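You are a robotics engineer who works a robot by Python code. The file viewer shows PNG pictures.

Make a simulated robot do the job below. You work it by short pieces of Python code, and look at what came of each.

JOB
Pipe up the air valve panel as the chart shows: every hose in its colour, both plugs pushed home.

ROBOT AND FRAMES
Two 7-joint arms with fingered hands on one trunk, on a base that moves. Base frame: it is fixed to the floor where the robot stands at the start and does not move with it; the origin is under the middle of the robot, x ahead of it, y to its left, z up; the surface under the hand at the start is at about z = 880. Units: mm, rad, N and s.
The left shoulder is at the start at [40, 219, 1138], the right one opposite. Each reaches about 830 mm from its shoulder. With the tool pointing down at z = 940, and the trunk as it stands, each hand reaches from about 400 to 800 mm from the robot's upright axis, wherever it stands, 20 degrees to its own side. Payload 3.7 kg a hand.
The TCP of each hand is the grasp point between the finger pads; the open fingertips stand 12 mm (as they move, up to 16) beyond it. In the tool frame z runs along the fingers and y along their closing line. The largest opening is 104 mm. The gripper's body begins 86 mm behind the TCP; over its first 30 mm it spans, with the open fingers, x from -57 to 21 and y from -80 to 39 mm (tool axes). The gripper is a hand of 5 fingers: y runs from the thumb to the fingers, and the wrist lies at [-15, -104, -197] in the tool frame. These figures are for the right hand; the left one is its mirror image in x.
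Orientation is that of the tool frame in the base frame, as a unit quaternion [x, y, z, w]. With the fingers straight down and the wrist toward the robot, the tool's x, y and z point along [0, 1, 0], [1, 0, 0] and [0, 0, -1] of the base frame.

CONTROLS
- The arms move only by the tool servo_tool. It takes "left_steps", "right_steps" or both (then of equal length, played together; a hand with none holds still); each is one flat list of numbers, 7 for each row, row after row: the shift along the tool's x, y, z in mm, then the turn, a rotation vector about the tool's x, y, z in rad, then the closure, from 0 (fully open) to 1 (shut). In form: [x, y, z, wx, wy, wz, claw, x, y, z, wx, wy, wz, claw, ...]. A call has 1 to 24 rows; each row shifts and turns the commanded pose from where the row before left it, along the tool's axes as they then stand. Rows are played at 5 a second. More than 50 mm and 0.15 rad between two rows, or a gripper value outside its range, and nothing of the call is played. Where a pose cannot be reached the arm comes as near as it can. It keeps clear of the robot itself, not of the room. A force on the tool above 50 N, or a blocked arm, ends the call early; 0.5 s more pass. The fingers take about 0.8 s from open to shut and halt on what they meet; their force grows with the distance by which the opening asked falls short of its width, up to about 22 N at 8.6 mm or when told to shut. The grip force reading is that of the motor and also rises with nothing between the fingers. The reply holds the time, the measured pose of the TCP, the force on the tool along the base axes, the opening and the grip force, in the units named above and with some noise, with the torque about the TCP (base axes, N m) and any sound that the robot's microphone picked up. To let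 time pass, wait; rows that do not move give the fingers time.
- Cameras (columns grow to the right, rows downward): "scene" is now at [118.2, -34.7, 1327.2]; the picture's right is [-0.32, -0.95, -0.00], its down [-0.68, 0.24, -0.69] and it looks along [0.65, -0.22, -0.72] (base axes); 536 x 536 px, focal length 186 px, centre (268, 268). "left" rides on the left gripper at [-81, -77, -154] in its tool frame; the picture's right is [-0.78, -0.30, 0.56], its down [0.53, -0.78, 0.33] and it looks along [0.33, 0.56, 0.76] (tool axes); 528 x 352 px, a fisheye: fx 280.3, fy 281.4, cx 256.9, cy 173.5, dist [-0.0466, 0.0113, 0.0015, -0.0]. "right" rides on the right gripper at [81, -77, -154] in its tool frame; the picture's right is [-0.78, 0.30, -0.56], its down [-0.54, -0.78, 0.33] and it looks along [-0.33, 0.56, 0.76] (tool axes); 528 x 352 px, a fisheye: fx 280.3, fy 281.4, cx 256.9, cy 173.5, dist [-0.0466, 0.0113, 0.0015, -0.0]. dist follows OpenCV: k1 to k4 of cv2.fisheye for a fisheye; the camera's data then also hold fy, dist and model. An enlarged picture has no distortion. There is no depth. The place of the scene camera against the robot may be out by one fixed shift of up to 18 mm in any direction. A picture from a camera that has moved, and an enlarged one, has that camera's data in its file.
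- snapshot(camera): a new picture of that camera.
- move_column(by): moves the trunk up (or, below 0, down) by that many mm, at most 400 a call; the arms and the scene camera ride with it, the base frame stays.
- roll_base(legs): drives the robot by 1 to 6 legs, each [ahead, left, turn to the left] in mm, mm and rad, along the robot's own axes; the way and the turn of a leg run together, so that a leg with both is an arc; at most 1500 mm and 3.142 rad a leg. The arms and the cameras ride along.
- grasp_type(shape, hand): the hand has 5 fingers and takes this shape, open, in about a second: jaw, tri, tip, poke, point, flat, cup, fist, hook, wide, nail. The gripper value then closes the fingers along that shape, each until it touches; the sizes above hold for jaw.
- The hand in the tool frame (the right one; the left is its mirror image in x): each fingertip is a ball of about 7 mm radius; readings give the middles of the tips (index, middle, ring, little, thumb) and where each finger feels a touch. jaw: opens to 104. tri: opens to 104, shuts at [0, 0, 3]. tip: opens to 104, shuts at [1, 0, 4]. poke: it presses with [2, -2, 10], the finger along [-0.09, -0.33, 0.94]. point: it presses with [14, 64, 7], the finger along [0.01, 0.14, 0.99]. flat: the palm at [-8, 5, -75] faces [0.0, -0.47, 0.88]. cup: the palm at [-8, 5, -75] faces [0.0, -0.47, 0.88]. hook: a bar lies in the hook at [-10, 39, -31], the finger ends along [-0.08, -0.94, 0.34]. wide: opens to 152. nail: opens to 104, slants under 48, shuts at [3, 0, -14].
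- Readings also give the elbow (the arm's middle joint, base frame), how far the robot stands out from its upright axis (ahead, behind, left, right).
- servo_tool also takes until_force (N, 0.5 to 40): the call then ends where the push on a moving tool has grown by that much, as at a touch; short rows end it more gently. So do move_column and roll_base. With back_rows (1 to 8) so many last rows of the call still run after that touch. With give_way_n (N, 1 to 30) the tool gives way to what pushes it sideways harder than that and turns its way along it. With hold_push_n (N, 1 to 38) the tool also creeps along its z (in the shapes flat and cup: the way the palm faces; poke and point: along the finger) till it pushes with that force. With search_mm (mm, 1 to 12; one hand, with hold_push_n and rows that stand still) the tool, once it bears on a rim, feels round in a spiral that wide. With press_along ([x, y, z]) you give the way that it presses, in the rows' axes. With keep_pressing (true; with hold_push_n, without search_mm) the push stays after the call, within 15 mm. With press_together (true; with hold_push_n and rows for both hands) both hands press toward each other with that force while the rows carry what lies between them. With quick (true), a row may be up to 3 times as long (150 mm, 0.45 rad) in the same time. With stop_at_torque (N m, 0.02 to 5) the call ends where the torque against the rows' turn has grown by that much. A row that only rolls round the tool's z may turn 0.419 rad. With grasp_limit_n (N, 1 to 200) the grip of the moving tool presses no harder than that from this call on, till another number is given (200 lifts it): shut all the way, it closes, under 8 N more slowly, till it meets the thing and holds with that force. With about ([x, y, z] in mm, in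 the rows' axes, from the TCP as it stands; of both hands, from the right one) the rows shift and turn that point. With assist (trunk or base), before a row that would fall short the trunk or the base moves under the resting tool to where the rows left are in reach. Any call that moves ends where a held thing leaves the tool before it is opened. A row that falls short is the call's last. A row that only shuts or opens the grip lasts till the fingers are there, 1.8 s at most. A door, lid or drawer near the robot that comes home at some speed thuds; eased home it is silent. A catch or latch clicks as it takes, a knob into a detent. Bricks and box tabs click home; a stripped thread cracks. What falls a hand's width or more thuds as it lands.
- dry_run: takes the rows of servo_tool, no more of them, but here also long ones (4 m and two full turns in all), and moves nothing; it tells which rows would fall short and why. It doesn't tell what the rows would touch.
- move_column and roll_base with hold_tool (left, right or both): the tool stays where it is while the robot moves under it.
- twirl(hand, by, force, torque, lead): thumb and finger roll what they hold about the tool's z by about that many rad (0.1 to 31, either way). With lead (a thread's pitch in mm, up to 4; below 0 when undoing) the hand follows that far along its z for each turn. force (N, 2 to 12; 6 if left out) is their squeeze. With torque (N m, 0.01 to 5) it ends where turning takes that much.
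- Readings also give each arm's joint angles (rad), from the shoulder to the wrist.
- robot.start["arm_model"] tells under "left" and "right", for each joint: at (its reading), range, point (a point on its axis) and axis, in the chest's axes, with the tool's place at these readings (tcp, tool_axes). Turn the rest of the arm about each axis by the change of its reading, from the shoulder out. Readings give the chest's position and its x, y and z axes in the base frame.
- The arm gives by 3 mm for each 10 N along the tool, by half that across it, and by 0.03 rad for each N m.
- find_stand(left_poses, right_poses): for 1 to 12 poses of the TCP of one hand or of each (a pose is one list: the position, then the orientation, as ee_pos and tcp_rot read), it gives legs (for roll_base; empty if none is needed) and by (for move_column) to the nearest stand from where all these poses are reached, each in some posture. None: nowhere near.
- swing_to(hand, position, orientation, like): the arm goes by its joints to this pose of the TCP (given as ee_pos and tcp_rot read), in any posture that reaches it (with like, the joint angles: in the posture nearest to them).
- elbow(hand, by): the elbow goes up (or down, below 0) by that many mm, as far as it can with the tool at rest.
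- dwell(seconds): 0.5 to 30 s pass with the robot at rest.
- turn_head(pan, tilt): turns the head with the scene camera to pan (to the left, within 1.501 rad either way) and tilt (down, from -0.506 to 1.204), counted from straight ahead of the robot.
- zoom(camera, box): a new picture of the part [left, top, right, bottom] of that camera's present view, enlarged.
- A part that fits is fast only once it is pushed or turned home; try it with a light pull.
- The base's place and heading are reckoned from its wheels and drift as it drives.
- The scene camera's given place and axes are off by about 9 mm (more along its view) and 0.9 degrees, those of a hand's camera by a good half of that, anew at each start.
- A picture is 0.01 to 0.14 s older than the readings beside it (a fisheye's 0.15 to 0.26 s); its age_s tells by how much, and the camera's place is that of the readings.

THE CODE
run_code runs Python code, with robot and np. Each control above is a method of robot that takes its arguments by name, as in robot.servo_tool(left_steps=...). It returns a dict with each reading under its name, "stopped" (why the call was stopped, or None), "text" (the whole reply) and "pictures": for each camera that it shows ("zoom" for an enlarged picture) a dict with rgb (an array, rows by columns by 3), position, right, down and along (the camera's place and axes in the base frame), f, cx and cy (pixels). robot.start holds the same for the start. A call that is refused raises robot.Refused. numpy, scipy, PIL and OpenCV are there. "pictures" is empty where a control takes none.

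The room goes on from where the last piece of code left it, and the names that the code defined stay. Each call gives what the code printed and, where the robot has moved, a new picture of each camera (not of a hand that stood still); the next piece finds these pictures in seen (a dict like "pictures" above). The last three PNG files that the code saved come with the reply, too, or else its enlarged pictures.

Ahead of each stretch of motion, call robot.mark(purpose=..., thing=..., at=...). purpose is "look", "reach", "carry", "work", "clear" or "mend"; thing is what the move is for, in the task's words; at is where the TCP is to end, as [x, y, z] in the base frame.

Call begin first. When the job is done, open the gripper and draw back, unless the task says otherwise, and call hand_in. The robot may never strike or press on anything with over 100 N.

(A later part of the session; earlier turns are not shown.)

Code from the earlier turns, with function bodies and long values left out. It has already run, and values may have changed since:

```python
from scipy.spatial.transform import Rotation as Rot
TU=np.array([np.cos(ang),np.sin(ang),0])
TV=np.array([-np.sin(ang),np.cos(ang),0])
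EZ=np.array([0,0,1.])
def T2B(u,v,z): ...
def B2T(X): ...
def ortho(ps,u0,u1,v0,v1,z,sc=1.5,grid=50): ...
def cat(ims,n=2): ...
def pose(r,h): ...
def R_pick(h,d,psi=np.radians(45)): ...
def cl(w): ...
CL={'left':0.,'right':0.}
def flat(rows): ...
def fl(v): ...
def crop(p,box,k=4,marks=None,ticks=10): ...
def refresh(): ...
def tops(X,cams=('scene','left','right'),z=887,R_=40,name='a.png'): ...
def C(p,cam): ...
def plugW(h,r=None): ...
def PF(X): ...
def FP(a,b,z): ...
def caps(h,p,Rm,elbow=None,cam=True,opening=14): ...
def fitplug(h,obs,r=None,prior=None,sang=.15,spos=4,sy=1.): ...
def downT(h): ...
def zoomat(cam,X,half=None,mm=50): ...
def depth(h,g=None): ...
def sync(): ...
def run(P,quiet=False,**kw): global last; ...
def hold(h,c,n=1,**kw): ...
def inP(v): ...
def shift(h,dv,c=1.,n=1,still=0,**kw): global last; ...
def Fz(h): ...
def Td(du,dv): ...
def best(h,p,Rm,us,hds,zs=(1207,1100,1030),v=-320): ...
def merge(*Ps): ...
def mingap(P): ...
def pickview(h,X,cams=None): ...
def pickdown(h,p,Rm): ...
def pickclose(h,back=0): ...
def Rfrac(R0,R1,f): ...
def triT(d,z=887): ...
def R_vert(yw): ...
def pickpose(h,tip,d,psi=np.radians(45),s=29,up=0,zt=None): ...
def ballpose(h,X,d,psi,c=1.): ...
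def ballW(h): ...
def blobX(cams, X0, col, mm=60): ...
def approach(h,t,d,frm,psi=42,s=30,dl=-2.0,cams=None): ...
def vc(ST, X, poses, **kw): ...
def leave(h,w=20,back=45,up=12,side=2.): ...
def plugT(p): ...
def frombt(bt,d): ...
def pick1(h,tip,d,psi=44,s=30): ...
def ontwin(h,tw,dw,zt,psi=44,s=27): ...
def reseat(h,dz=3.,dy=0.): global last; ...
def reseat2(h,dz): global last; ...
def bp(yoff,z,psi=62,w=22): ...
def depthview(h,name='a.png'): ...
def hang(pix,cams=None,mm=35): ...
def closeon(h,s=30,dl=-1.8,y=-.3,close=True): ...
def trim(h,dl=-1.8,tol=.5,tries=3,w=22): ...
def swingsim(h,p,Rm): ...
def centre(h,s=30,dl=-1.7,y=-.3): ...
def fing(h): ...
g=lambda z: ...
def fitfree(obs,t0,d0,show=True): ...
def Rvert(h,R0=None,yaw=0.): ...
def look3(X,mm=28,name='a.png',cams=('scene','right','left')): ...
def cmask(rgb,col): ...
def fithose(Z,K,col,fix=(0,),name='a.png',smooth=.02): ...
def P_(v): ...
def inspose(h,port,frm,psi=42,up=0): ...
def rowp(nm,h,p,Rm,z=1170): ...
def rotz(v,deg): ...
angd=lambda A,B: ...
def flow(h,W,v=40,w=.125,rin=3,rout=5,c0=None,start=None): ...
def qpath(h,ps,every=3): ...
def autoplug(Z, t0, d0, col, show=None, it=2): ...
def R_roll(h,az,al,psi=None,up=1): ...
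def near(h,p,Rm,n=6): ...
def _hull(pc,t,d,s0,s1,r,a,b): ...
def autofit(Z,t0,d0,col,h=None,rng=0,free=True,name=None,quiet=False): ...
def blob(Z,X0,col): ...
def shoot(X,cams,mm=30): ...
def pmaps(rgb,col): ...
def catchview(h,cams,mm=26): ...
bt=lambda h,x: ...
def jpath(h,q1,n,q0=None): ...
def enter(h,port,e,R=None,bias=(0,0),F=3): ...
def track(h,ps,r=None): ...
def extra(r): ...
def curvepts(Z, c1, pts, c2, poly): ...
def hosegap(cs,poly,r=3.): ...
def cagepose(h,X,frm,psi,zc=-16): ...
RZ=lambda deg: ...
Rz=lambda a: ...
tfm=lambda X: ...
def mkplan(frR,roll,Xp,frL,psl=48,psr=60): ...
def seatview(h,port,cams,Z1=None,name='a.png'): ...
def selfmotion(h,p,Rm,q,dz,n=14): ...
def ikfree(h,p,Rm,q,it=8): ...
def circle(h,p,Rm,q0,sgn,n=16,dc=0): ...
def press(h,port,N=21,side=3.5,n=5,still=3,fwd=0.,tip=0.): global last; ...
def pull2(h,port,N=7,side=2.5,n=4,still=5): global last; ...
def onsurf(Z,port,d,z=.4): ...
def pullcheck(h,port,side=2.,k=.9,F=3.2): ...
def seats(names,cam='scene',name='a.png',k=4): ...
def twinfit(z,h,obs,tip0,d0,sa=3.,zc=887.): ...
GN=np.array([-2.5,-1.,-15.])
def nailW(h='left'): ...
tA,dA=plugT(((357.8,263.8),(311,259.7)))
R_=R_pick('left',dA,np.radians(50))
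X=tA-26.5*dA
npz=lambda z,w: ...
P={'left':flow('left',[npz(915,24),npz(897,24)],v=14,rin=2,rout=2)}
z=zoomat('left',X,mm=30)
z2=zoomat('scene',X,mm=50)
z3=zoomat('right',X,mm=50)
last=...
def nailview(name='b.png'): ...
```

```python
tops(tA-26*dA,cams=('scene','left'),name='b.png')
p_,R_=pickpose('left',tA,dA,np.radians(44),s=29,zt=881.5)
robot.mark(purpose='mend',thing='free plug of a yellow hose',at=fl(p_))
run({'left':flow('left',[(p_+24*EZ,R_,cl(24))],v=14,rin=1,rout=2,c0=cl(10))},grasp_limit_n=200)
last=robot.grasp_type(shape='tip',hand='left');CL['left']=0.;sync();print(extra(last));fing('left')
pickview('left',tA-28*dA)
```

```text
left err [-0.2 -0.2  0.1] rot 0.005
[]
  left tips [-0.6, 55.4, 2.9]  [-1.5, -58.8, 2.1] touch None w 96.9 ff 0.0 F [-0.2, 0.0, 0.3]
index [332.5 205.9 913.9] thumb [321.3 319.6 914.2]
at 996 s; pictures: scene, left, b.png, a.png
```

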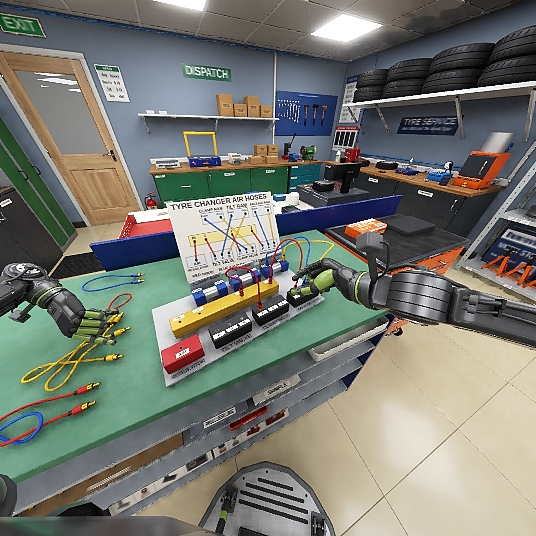

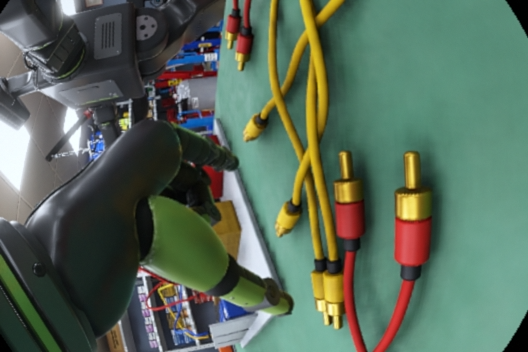

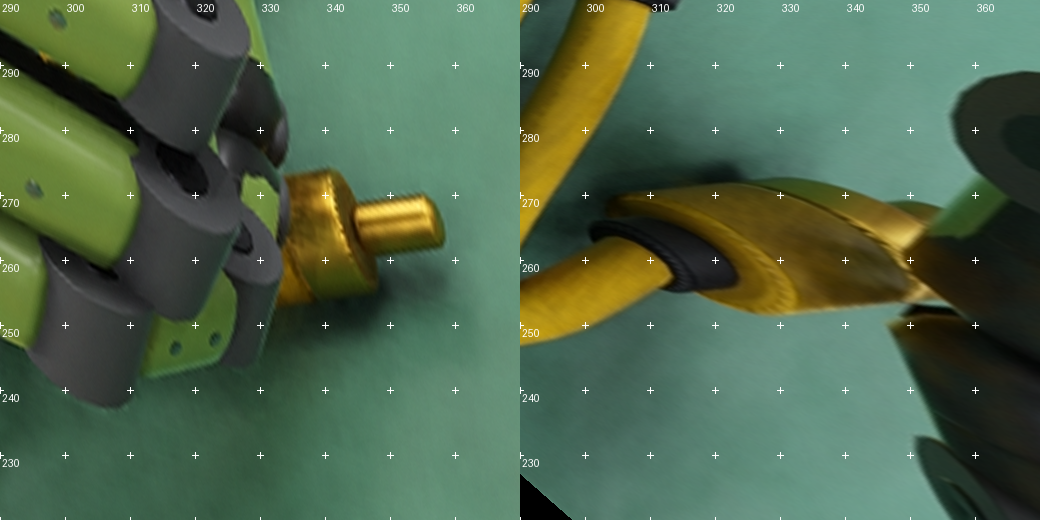

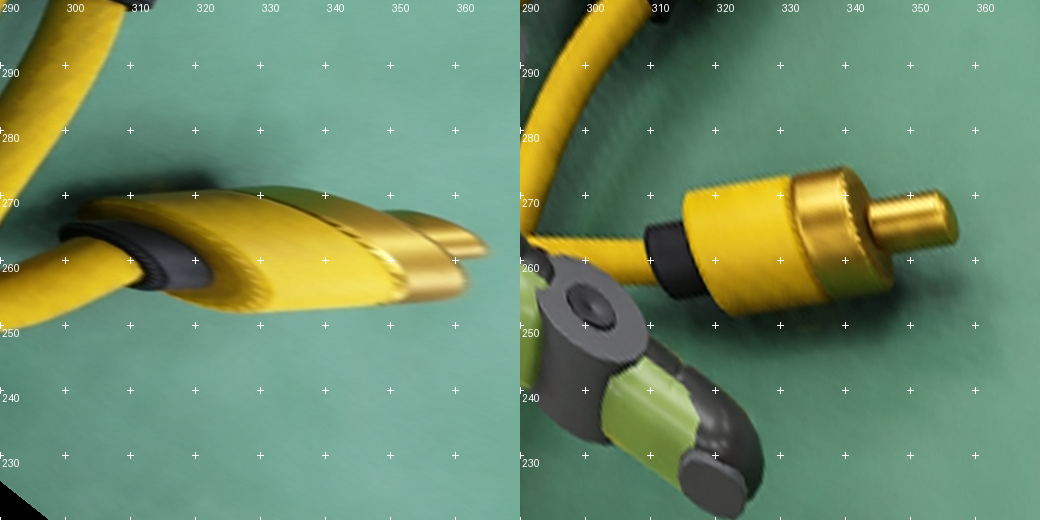

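```python
tA,dA=plugT(((357.2,266),(311,260)));p_,R_=pickpose('left',tA,dA,np.radians(44),s=29.5,zt=881.5)
BL=np.array([-.6,0,3.8])
def edgepose(z,th=92,roll=12,a=-50,b=190,psi=44,c=1.):
    d_=Td(np.cos(np.radians(th)),np.sin(np.radians(th)));Rm=Rot.from_rotvec(-np.radians(roll)*d_).as_matrix()@R_pick('left',d_,np.radians(psi))
    return (FP(a,b,z)-Rm@BL,Rm,c)
X0=p_+R_@BL;print(B2T(X0))
def toedge(X0,th0,th1=92,zc=905):
    X1=FP(-50,190,zc);W=[]
    for f,z_ in((.03,895),(.35,zc),(.7,zc+1)):
        th=th0+(th1-th0)*f;pe=edgepose(zc,th,12*f);X=X0+(X1-X0)*f;X[2]=z_;W.append((X-pe[1]@BL,pe[1],1.))
    return W+[edgepose(zc-2,th1)]
W=toedge(X0,7.5,88);Pc=flow('left',W,v=16,w=.13,start=(p_,R_),c0=1.,rin=2,rout=3);print(len(Pc))
track('left',[(p_,R_,0)]+Pc);qpath('left',[(p_,R_,0)]+Pc,every=2)
for x in Pc[::3]+[edgepose(894.6,88)]:
    cs=caps('left',x[0],x[1]);print(B2T(cs[-2][0]).round(),[round(min(a[2],b[2])-r) for a,b,r in cs[2:]])
```

```text
[327.9 262.2 889.3]
14
  track left end [ 1.05  1.76 -1.65  2.    1.28  0.15 -0.79] min margin 0.15 maxerr 0.0 elbow over table z 1115
    0 [326 262 892] [ 0.63  1.35 -0.83  0.93 -0.77  1.86 -0.01] m 0.15 e 0
    2 [333 264 901] [ 0.58  1.42 -0.84  1.03 -0.66  1.74  0.07] m 0.27 e 0
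    4 [349 268 907] [ 0.44  1.56 -0.87  1.22 -0.41  1.44  0.17] m 0.56 e 0
    6 [366 272 908] [ 0.37  1.68 -0.95  1.42 -0.16  1.13  0.19] m 0.88 e 0
    8 [383 276 909] [ 0.38  1.76 -1.04  1.61  0.08  0.83  0.17] m 0.81 e 0
    10 [399 281 909] [ 0.46  1.79 -1.15  1.8   0.35  0.53  0.05] m 0.72 e 0
    12 [415 284 907] [ 0.76  1.77 -1.4   1.95  0.83  0.25 -0.35] m 0.57 e 0
    14 [420 286 906] [ 1.04  1.75 -1.64  2.    1.29  0.15 -0.79] m 0.52 e 0
[136. 318. 948.] [911, 886, 901, 919, 922, 938, 953, 925, 939, 959, 970, 945, 969, 926, 939]
[149. 260. 954.] [920, 897, 913, 931, 933, 949, 963, 937, 951, 971, 981, 956, 976, 932, 945]
[189. 195. 951.] [920, 899, 916, 934, 935, 950, 965, 940, 954, 974, 983, 958, 974, 929, 942]
[253. 141. 946.] [918, 900, 916, 935, 935, 950, 964, 941, 955, 974, 983, 958, 969, 924, 937]
[316. 110. 940.] [914, 898, 915, 933, 932, 947, 961, 940, 954, 972, 980, 955, 962, 918, 931]
[321. 109. 931.] [905, 889, 906, 924, 924, 939, 953, 931, 945, 964, 971, 947, 954, 909, 922]
at 996 s; pictures: none, as the robot has not moved
```

```python
def weakpick(h,p_,R_,z0=22,F=3.5):
    global last
    run({h:flow(h,[(p_+(z0-8)*EZ,R_,cl(27)),(p_+3.5*EZ,R_,cl(27))],v=8,rin=1,rout=2)},quiet=True,grasp_limit_n=200)
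    last=robot.servo_tool(**{h+'_steps':flat([[0,0,0,0,0,0,cl(27)]]*3+[[0,0,0,0,0,0,1.]]*3)},hold_push_n=1.2,press_along=downT(h),grasp_limit_n=F);CL[h]=1.;ex=extra(last);sync()
    print(ex,B2T(ballW(h)));fing(h);ft=last[h+'_fingertips'];return 21<ft[0][1]-ft[4][1]<27.5 and last[h+'_touch'] is not None and last[h+'_touch'][4] is not None
robot.mark(purpose='reach',thing='free plug of a yellow hose',at=fl(p_))
hold('left',cl(40),n=1)
ok=weakpick('left',p_,R_)
if ok:
    W=toedge(ballW('left'),7.5,85);robot.mark(purpose='carry',thing='yellow plug onto the edge of the plate, to grip it deeper',at=fl(W[-1][0]))
    run({'left':flow('left',W,v=16,w=.13,rin=2,rout=3)});fing('left')
    run({'left':[edgepose(z_,85) for z_ in(901,899.5,898,896.5,895)]},until_force=1.5,quiet=True);print(PF(ballW('left')));fing('left')
z=depthview('left');Z=look3(ballW('left'),mm=35,name='b.png',cams=('scene','right','left'))
```

```text
[] [327.7 262.8 890.8]
  left tips [-1.8, 9.7, 4.2]  [0.1, -13.4, 3.0] touch [[-3.3, 4.9, 5.8], None, None, None, [-2.2, -7.4, 5.6]] w 6.1 ff 3.8 F [-0.2, 0.2, 1.5]
  >> ['stopped in row 5 (left hand): the held thing left the tool; the commanded pose is now the measured one']
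   left err [-79.4  -8.5  -0.8] rot 1.127
  left tips [-1.6, 5.2, 3.6]  [0.1, -6.6, 2.9] touch None w 0.0 ff 3.2 F [-0.2, -0.1, 0.4]
Traceback (most recent call last):
  File "code435", line 12, in <module>
    run({'left':[edgepose(z_,85) for z_ in(901,899.5,898,896.5,895)]},until_force=1.5,quiet=True);print(PF(ballW('left')));fing('left')
    ~~~^^^^^^^^^^^^^^^^^^^^^^^^^^^^^^^^^^^^^^^^^^^^^^^^^^^^^^^^^^^^^^^^^^^^^^^^^^^^^^^^^^^^^^^^^^
  File "code99", line 12, in run
    last=robot.servo_tool(**{h+'_steps':flat(r[i:i+24]) for h,r in rows.items()},**kw)
Refused: row 1 steps farther than a row can; nothing moved
at 1004 s; pictures: scene, left
```

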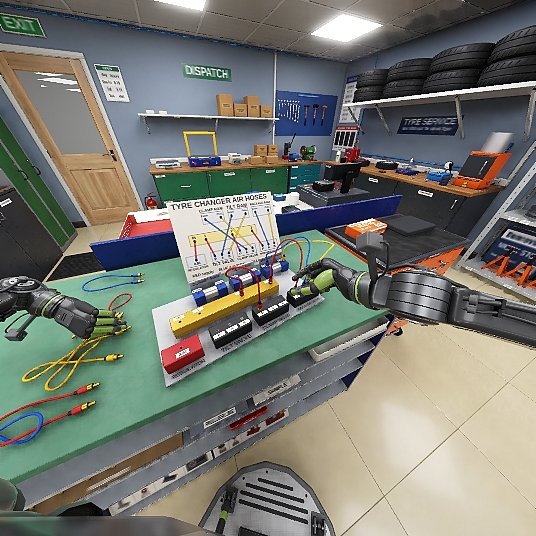

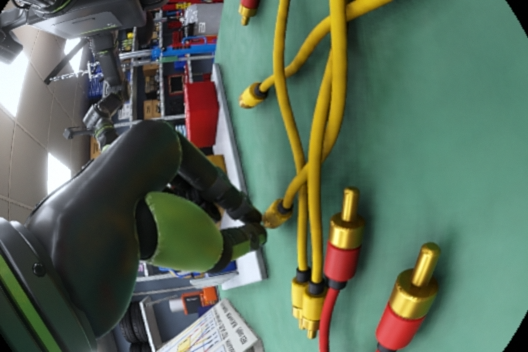

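```python
pickview('left',tA-26*dA);print(B2T(ballW('left')))
```

```text
index [346.2 261.4 901.8] thumb [342.6 272.7 903.1]
[345.1 266.6 902.2]
at 1004 s; pictures: a.png
```

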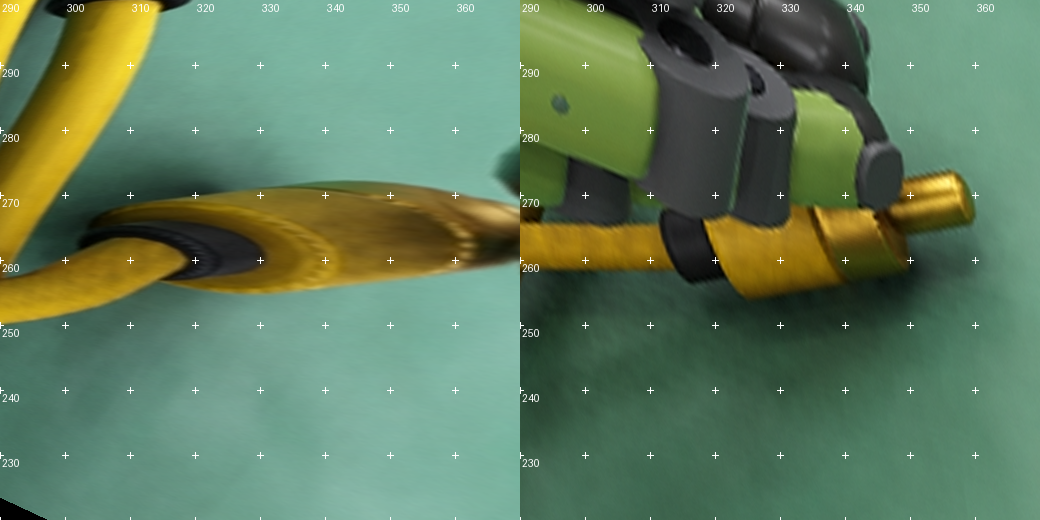

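```python
tA,dA=plugT(((359.7,269.2),(313.7,262.3)));p_,R_=pickpose('left',tA,dA,np.radians(44),s=29.5,zt=881.5)
def weakpick(h,p_,R_,F=3.5,w=27):
    global last
    run({h:flow(h,[(p_+9*EZ,R_,cl(w)),(p_+1.5*EZ,R_,cl(w))],v=8,rin=1,rout=2,c0=cl(w))},quiet=True,grasp_limit_n=200)
    last=robot.servo_tool(**{h+'_steps':flat([[0,0,0,0,0,0,cl(w)]]*3)},hold_push_n=3,press_along=downT(h));ex=extra(last);sync();print(ex,B2T(ballW(h)),Fz(h),last[h+'_touch'])
    last=robot.servo_tool(**{h+'_steps':flat([[0,0,0,0,0,0,1.]]*2)},grasp_limit_n=F);CL[h]=1.;ex=extra(last);sync()
    print(ex,B2T(ballW(h)));fing(h)
robot.mark(purpose='mend',thing='free plug of a yellow hose',at=fl(p_))
hold('left',cl(27),n=1)
weakpick('left',p_,R_);z=depthview('left')
```

```text
[] [328.9 263.5 888.2] 0.18 [None, None, None, None, [-2.9, -25.0, 12.5]]
[] [329.2 263.5 888.4]
  left tips [-0.9, 12.1, 4.0]  [0.2, -11.4, 3.4] touch [[-0.9, 10.1, 6.4], None, None, None, [0.3, -6.0, 2.8]] w 8.5 ff 3.8 F [-0.2, 0.4, 0.5]
at 1009 s; pictures: scene, left, a.png
```

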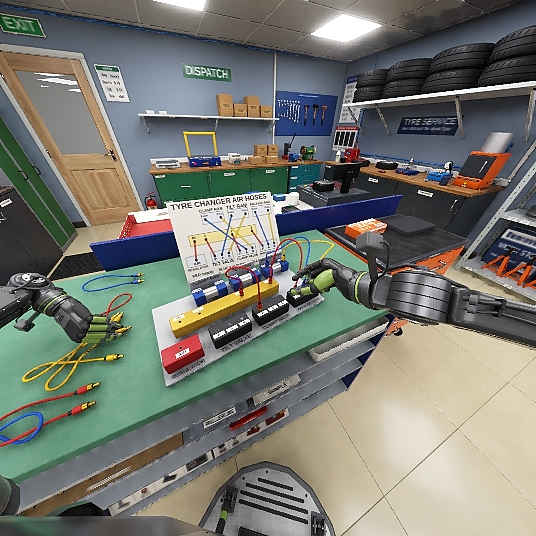

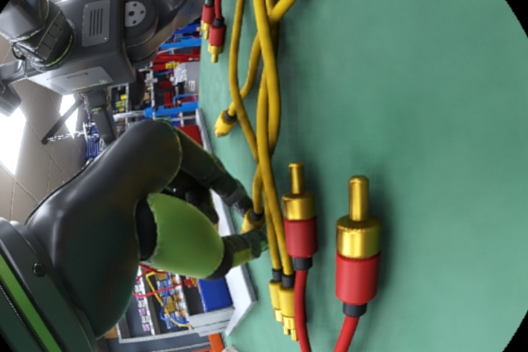

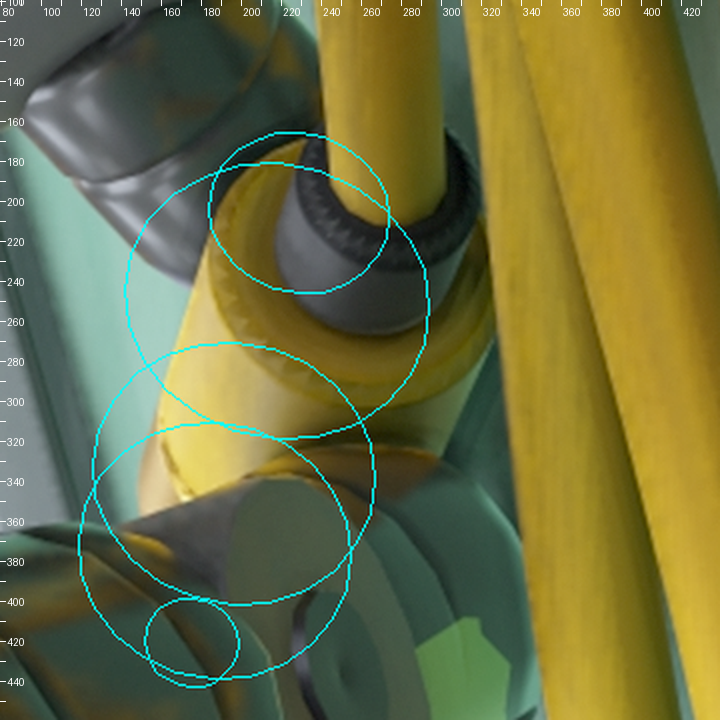

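```python
W=toedge(ballW('left'),8.5,85);robot.mark(purpose='carry',thing='yellow plug onto the edge of the plate, to grip it deeper',at=fl(W[-1][0]))
run({'left':flow('left',W,v=16,w=.13,rin=2,rout=3)});fing('left')
if not last['stopped']:
    run({'left':[edgepose(z_,85) for z_ in(901,899.5,898,896.5,895)]},until_force=1.5,quiet=True);print(PF(ballW('left')));fing('left')
z=depthview('left');Z=look3(ballW('left'),mm=35,name='b.png',cams=('scene','right','left'))
```

```text
left err [1.4 0.3 0.8] rot 0.004
  left tips [-0.9, 11.8, 5.3]  [0.1, -11.9, 4.5] touch [[0.3, 7.2, 5.8], None, None, None, [-2.1, -7.3, 5.0]] w 4.1 ff 2.8 F [0.9, -0.4, -0.9]
  >> ["stopped in row 4 (left hand): the force on the tool changed by as much as was asked; the commanded pose now lies on the row's line, as far along as the tool got"]
[-50.1 190.9 900.2]
  left tips [-1.0, 12.5, 4.7]  [0.1, -11.9, 4.5] touch [[-1.5, 8.7, 6.2], None, None, None, [-1.8, -6.2, 4.1]] w 6.4 ff 2.3 F [0.1, 1.1, 1.3]
at 1015 s; pictures: scene, left, a.png, b.png
```

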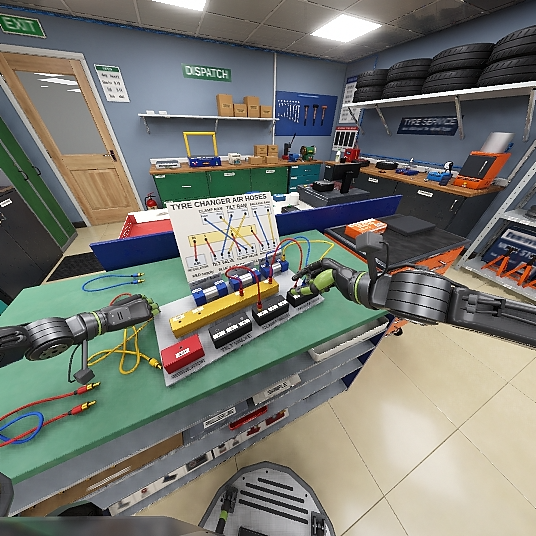

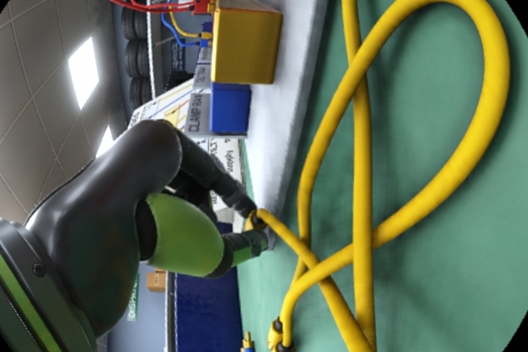

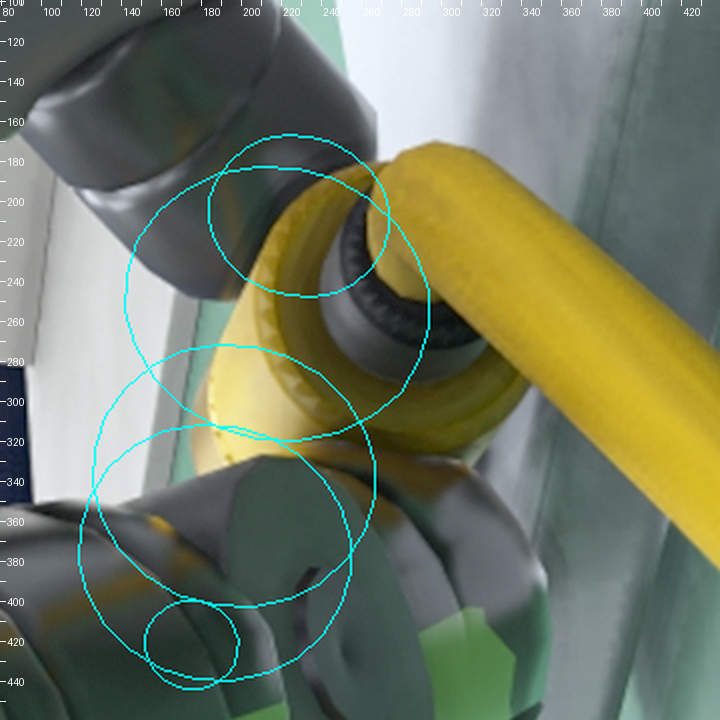

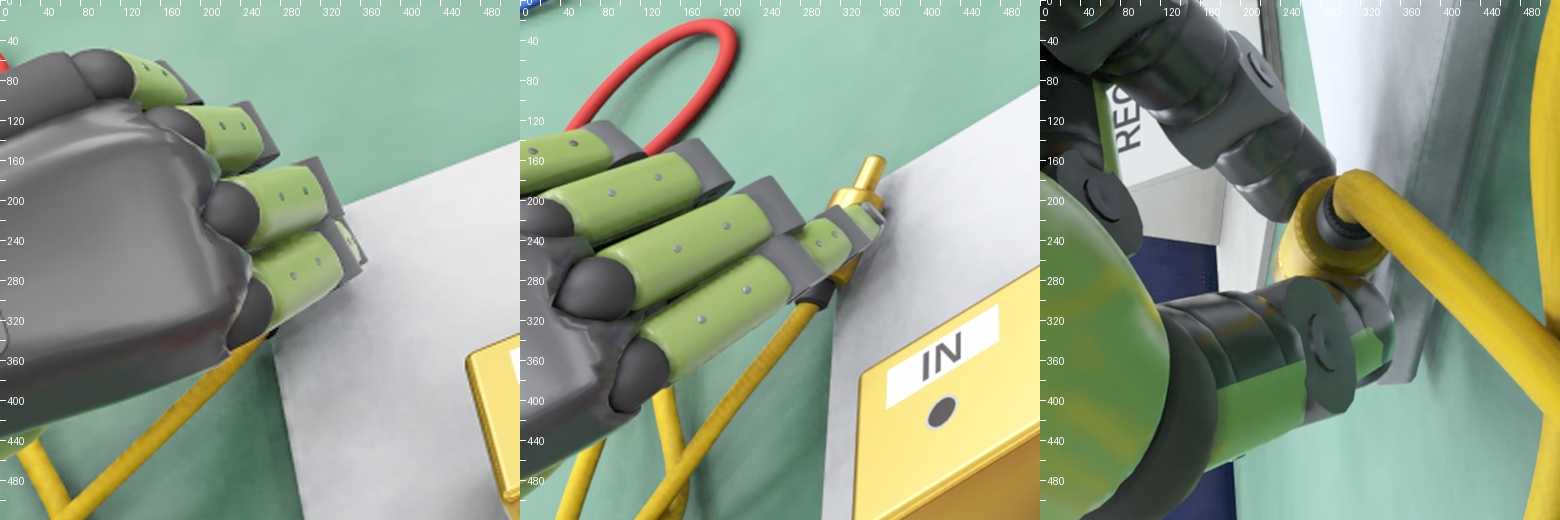

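```python
robot.mark(purpose='work',thing='seat the plug deeper in the pinch',at=fl(pose(last,'left')[0]-5*EZ))
last=robot.servo_tool(left_steps=flat([[0,0,0,0,0,0,1.]]*6),hold_push_n=7,press_along=downT('left'),grasp_limit_n=2);print(extra(last));sync();print(PF(ballW('left')),Fz('left'));fing('left')
z=depthview('left');Z=look3(ballW('left'),mm=35,name='b.png',cams=('scene','right','left'))
```

```text
[]
[-49.5 190.7 899.3] 4.67
  left tips [-1.1, 13.3, 5.2]  [1.1, -11.0, 3.0] touch [[-1.1, 8.2, 5.7], None, None, None, [-0.2, -5.9, 4.1]] w 6.4 ff 1.8 F [-1.4, 0.8, 7.3]
at 1016 s; pictures: scene, a.png, b.png
```

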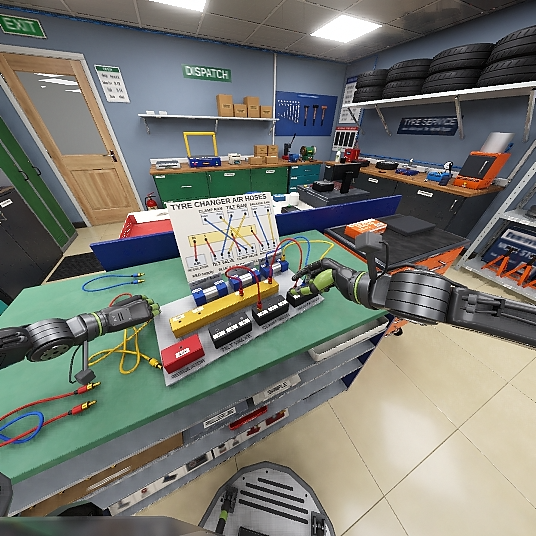

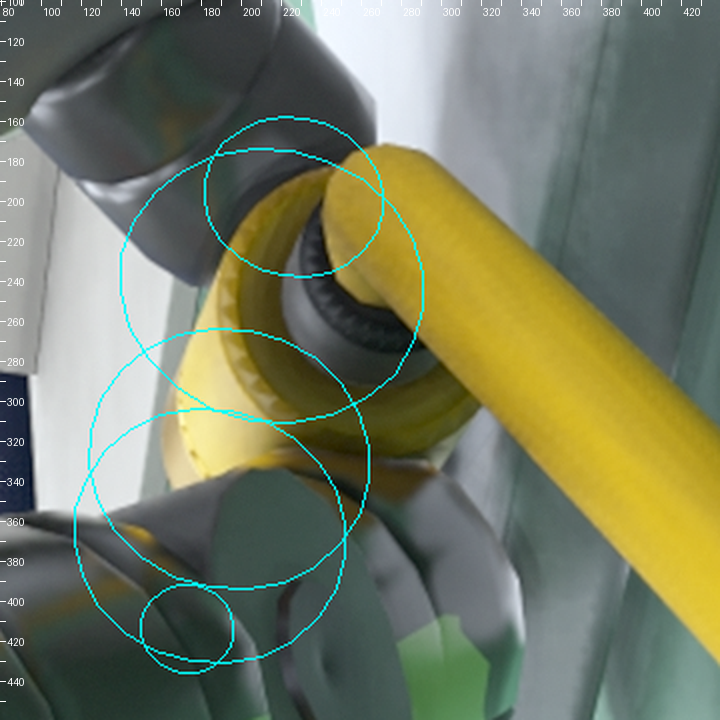

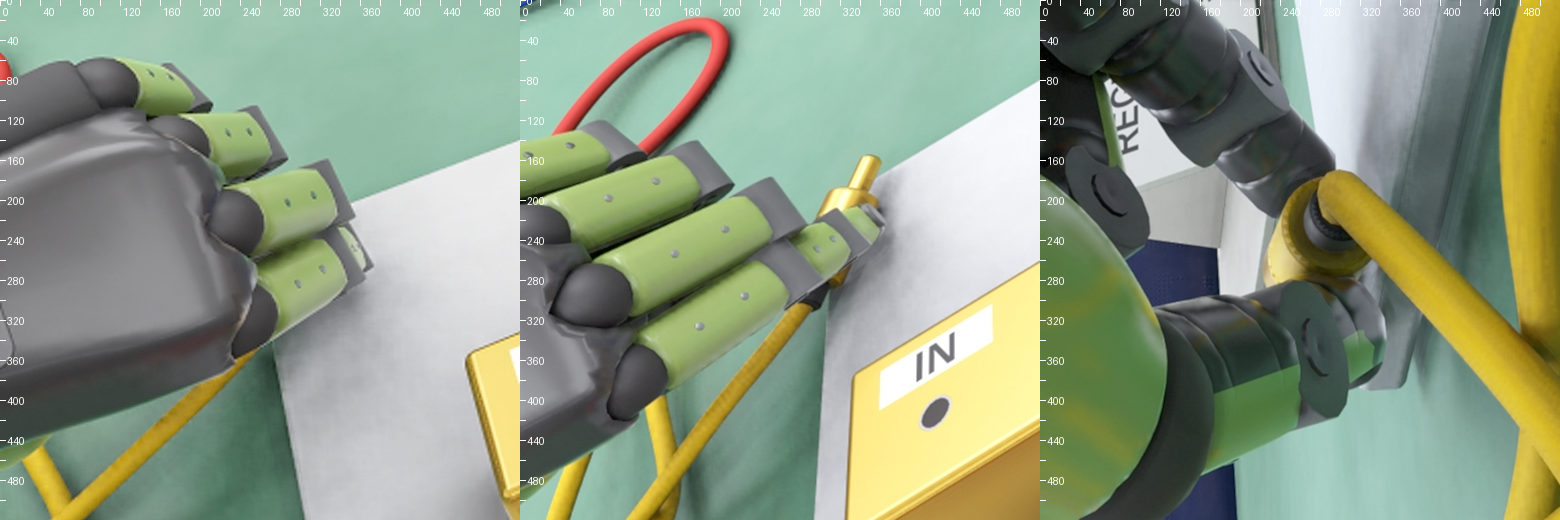

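```python
last=robot.servo_tool(left_steps=flat([[0,0,0,0,0,0,cl(15)]]*2+[[0,0,0,0,0,0,1.]]*1),grasp_limit_n=8);print(extra(last));sync();print(PF(ballW('left')),Fz('left'));fing('left')
z=depthview('left');Z=look3(ballW('left'),mm=35,name='b.png',cams=('scene','right','left'))
```

```text
[]
[-49.8 190.1 897.9] 0.51
  left tips [-1.3, 13.6, 4.1]  [0.5, -10.3, 2.9] touch [[-0.9, 9.1, 5.6], None, None, None, [-1.5, -5.8, 1.7]] w 12.3 ff 8.1 F [-0.4, -0.1, 1.2]
at 1022 s; pictures: scene, left, a.png, b.png
```

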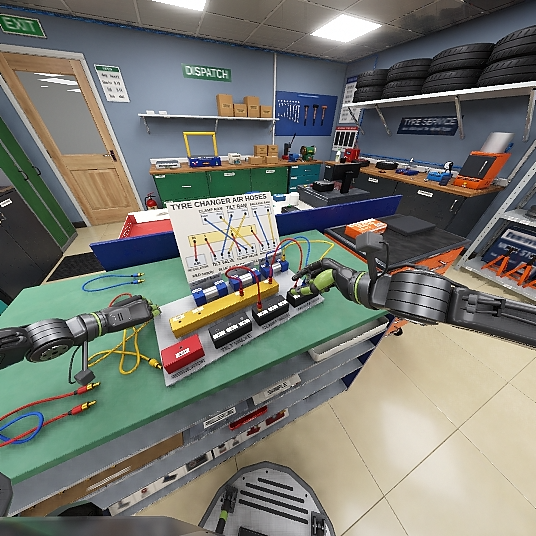

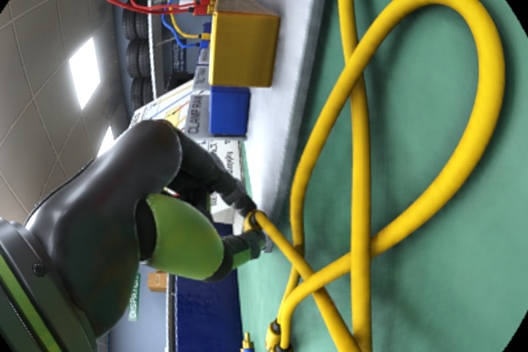

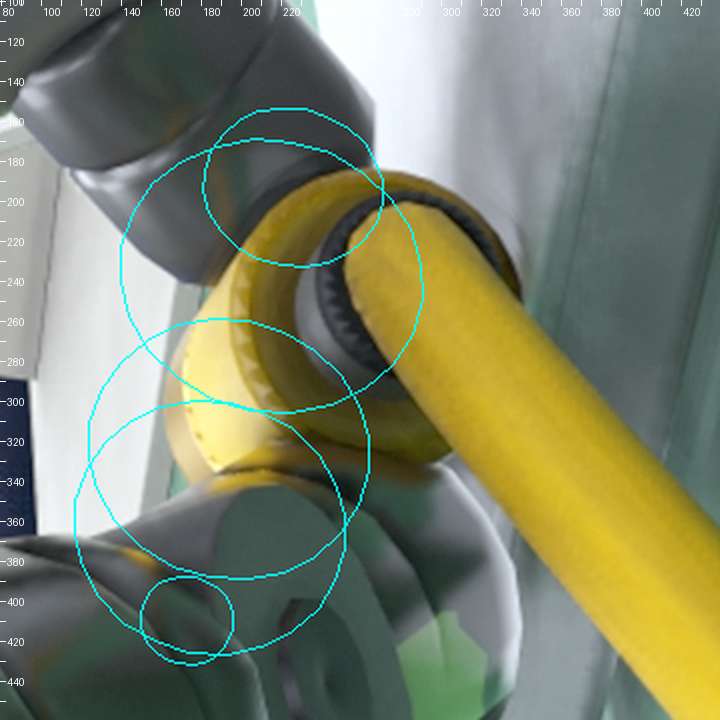

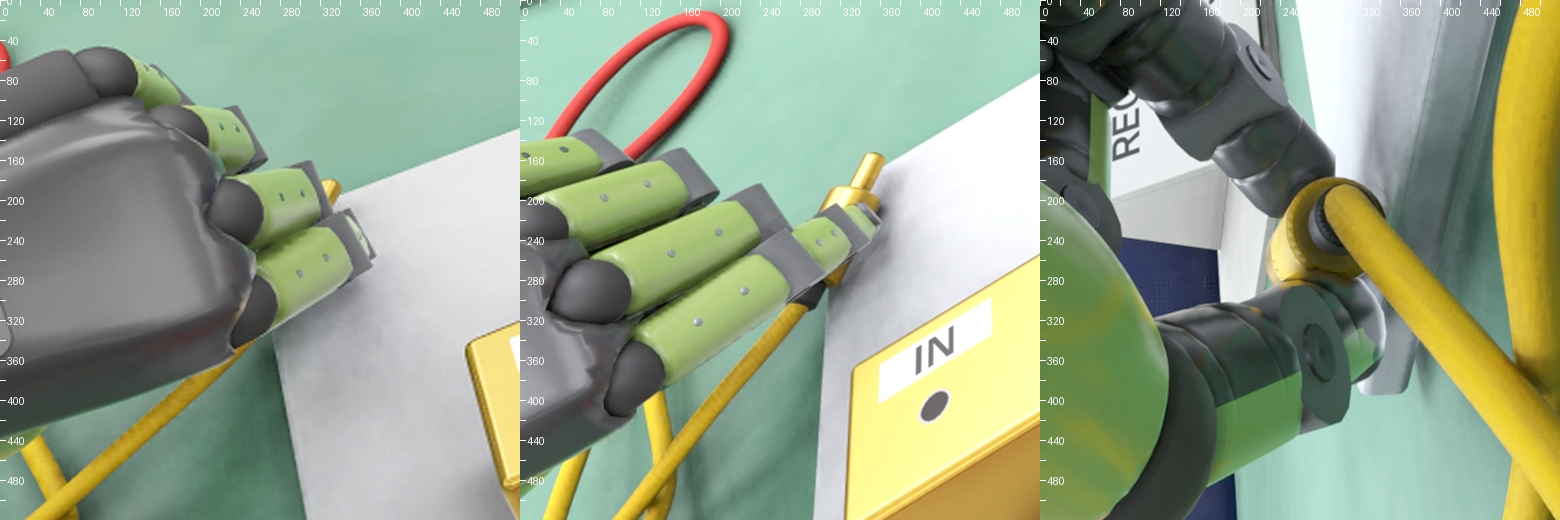

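```python
X=PF(ballW('left'))
W=[edgepose(z_,th,12,a=X[0]-.3,b=X[1],c=cl(15.5)) for z_,th in((897.6,85),(897,78),(896.2,71),(895.4,66))]
run({'left':W},quiet=True,grasp_limit_n=8);print(PF(ballW('left')));fing('left')
last=robot.servo_tool(left_steps=flat([[0,0,0,0,0,0,cl(15.5)]]*3),hold_push_n=3,press_along=downT('left'));print(extra(last));sync();print(PF(ballW('left')),Fz('left'));fing('left')
hold('left',1.,n=1,grasp_limit_n=8);print(PF(ballW('left')));fing('left')
z=depthview('left');Z=look3(ballW('left'),mm=35,name='b.png',cams=('scene','right','left'))
```

```text
[-51.3 191.9 893.8]
  left tips [0.2, 15.7, 4.2]  [1.9, -13.3, 2.4] touch [[-2.8, 17.4, 11.9], None, None, None, [-0.7, -9.0, 7.2]] w 14.2 ff 0.0 F [-1.3, 0.6, 5.9]
[]
[-50.5 190.4 894.3] 3.97
  left tips [-1.0, 15.1, 3.5]  [0.6, -12.8, 3.4] touch [[-2.6, 15.6, 11.1], None, None, None, [-0.1, -8.0, 5.4]] w 15.0 ff 0.1 F [-0.6, 0.2, 3.3]
[-50.9 190.2 894. ]
  left tips [-1.1, 14.4, 2.6]  [0.6, -10.7, 1.4] touch [[-0.8, 12.0, 7.3], None, None, None, [-0.2, -7.0, 3.2]] w 14.1 ff 8.4 F [-1.6, 0.3, 4.8]
at 1026 s; pictures: scene, left, a.png, b.png
```

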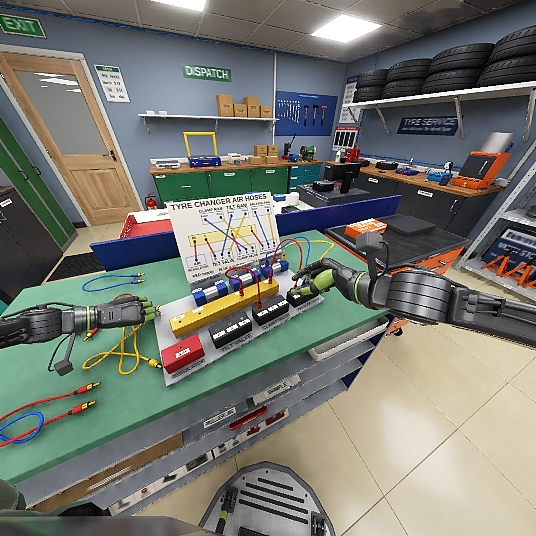

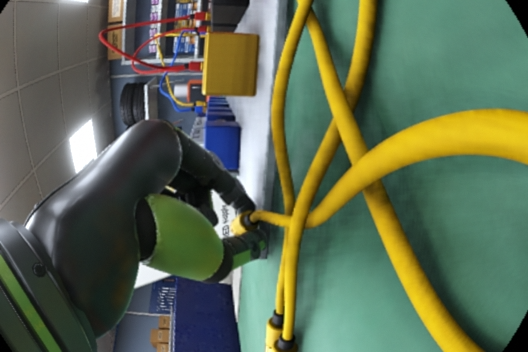

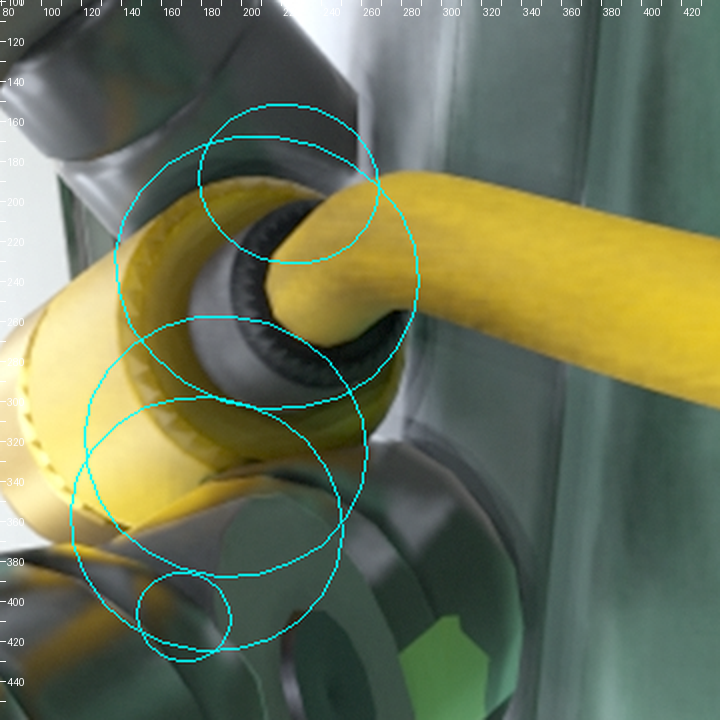

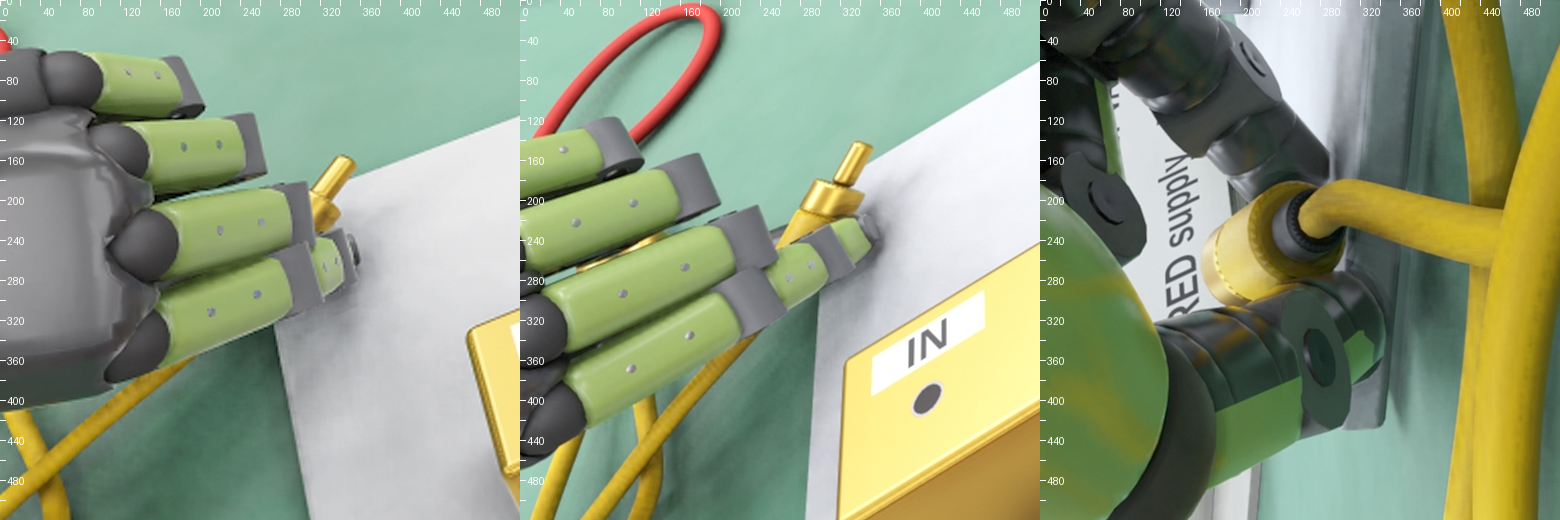

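```python
fitplug('left',[(z,'left',47,(243,245)),(z,'left',39,(210,258)),(z,'left',21,(158,298)),(Z['scene'],'scene',0,(345,162)),(Z['right'],'right',0,(341,148))],sy=1,spos=6,sang=.5);depth('left')
tw,dw=plugW('left');print(PF(tw),PF(tw-39*dw),np.degrees(np.arcsin(dw[2])),np.degrees(np.arctan2(dw@TV,dw@TU)))
zz=[C(zoomat('scene',T2B(330,220,885),mm=140),'scene')]
ortho(zz,170,470,60,380,885,sc=3).save('a.png')
```

```text
left tip [23.7 11.6 16.5] centre [ 1.2  1.8 -0.8] y0 2.2 psi 52.5 side 19.1 res/sigma [ 0.1 -0.2  0.2  0.1 -0.6 -0.5  0.3  1.4 -0.5 -1.4]
   left depth offset -4.7 (+ is outward), grip 29.3 from tip, y 2.0
[-29.  207.1 904.9] [-58.  182.4 896.9] 11.836941705700257 48.982661656098465
at 1026 s; pictures: a.png
```

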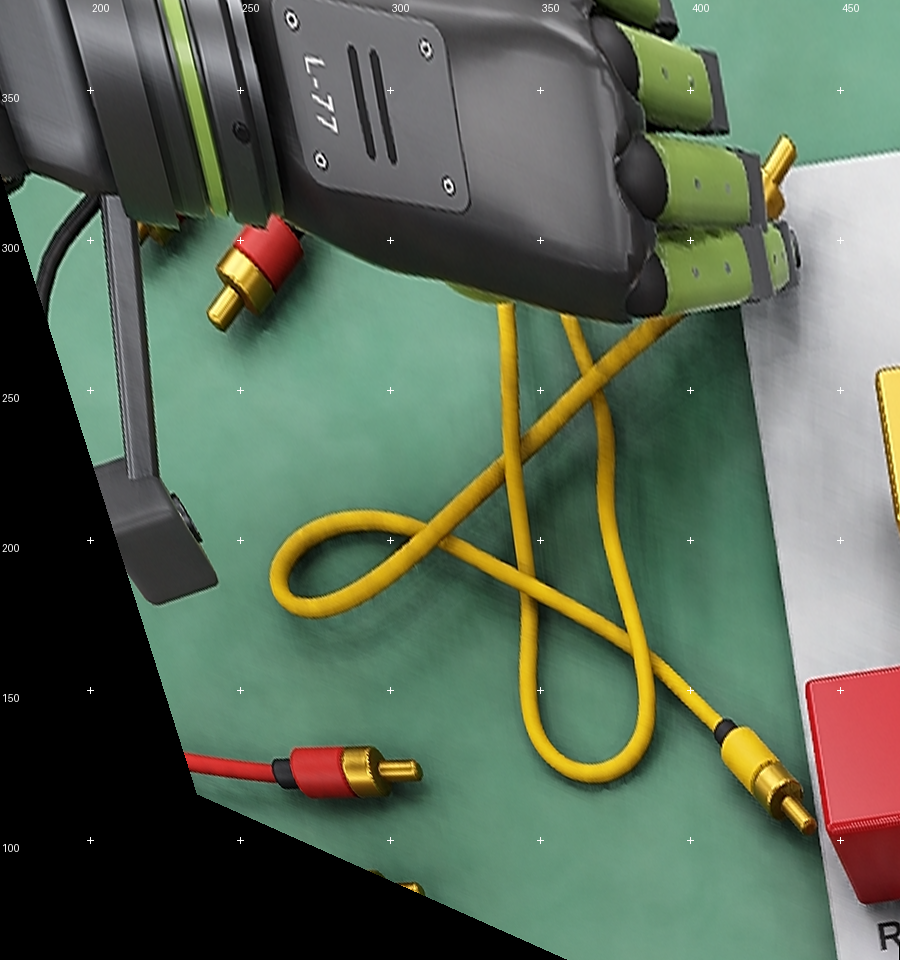

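```python
Xg=PF(tw-29.5*dw);print(Xg)
W=[edgepose(z_,th,ro,a=Xg[0],b=Xg[1],psi=ps,c=cl(15.5)) for z_,th,ro,ps in((895.5,62,11.5,43.5),(896.2,56,10.5,42),(896.2,50,9.5,41),(896.2,50,9.5,41))]
run({'left':W},quiet=True,grasp_limit_n=8);print(PF(ballW('left')));fing('left')
z0=depthview('left',name='c.png')
hold('left',1.,n=1,grasp_limit_n=6);print(PF(ballW('left')));fing('left')
z=depthview('left');Z=look3(ballW('left'),mm=35,name='b.png',cams=('scene','right','left'))
```

```text
[-50.9 188.4 898.9]
[-52.1 187.5 893.8]
  left tips [-1.3, 15.7, 4.2]  [1.2, -12.7, 3.0] touch [None, None, None, None, [0.7, -13.1, 9.6]] w 14.7 ff 0.0 F [-2.8, -0.7, 1.5]
[-52.5 188.2 894. ]
  left tips [-1.0, 12.2, 3.8]  [0.1, -11.7, 2.9] touch [[1.3, 8.1, 3.6], None, None, None, [0.3, -11.5, 8.7]] w 11.8 ff 6.1 F [-3.6, 0.6, 2.2]
at 1028 s; pictures: scene, left, c.png, a.png, b.png
```

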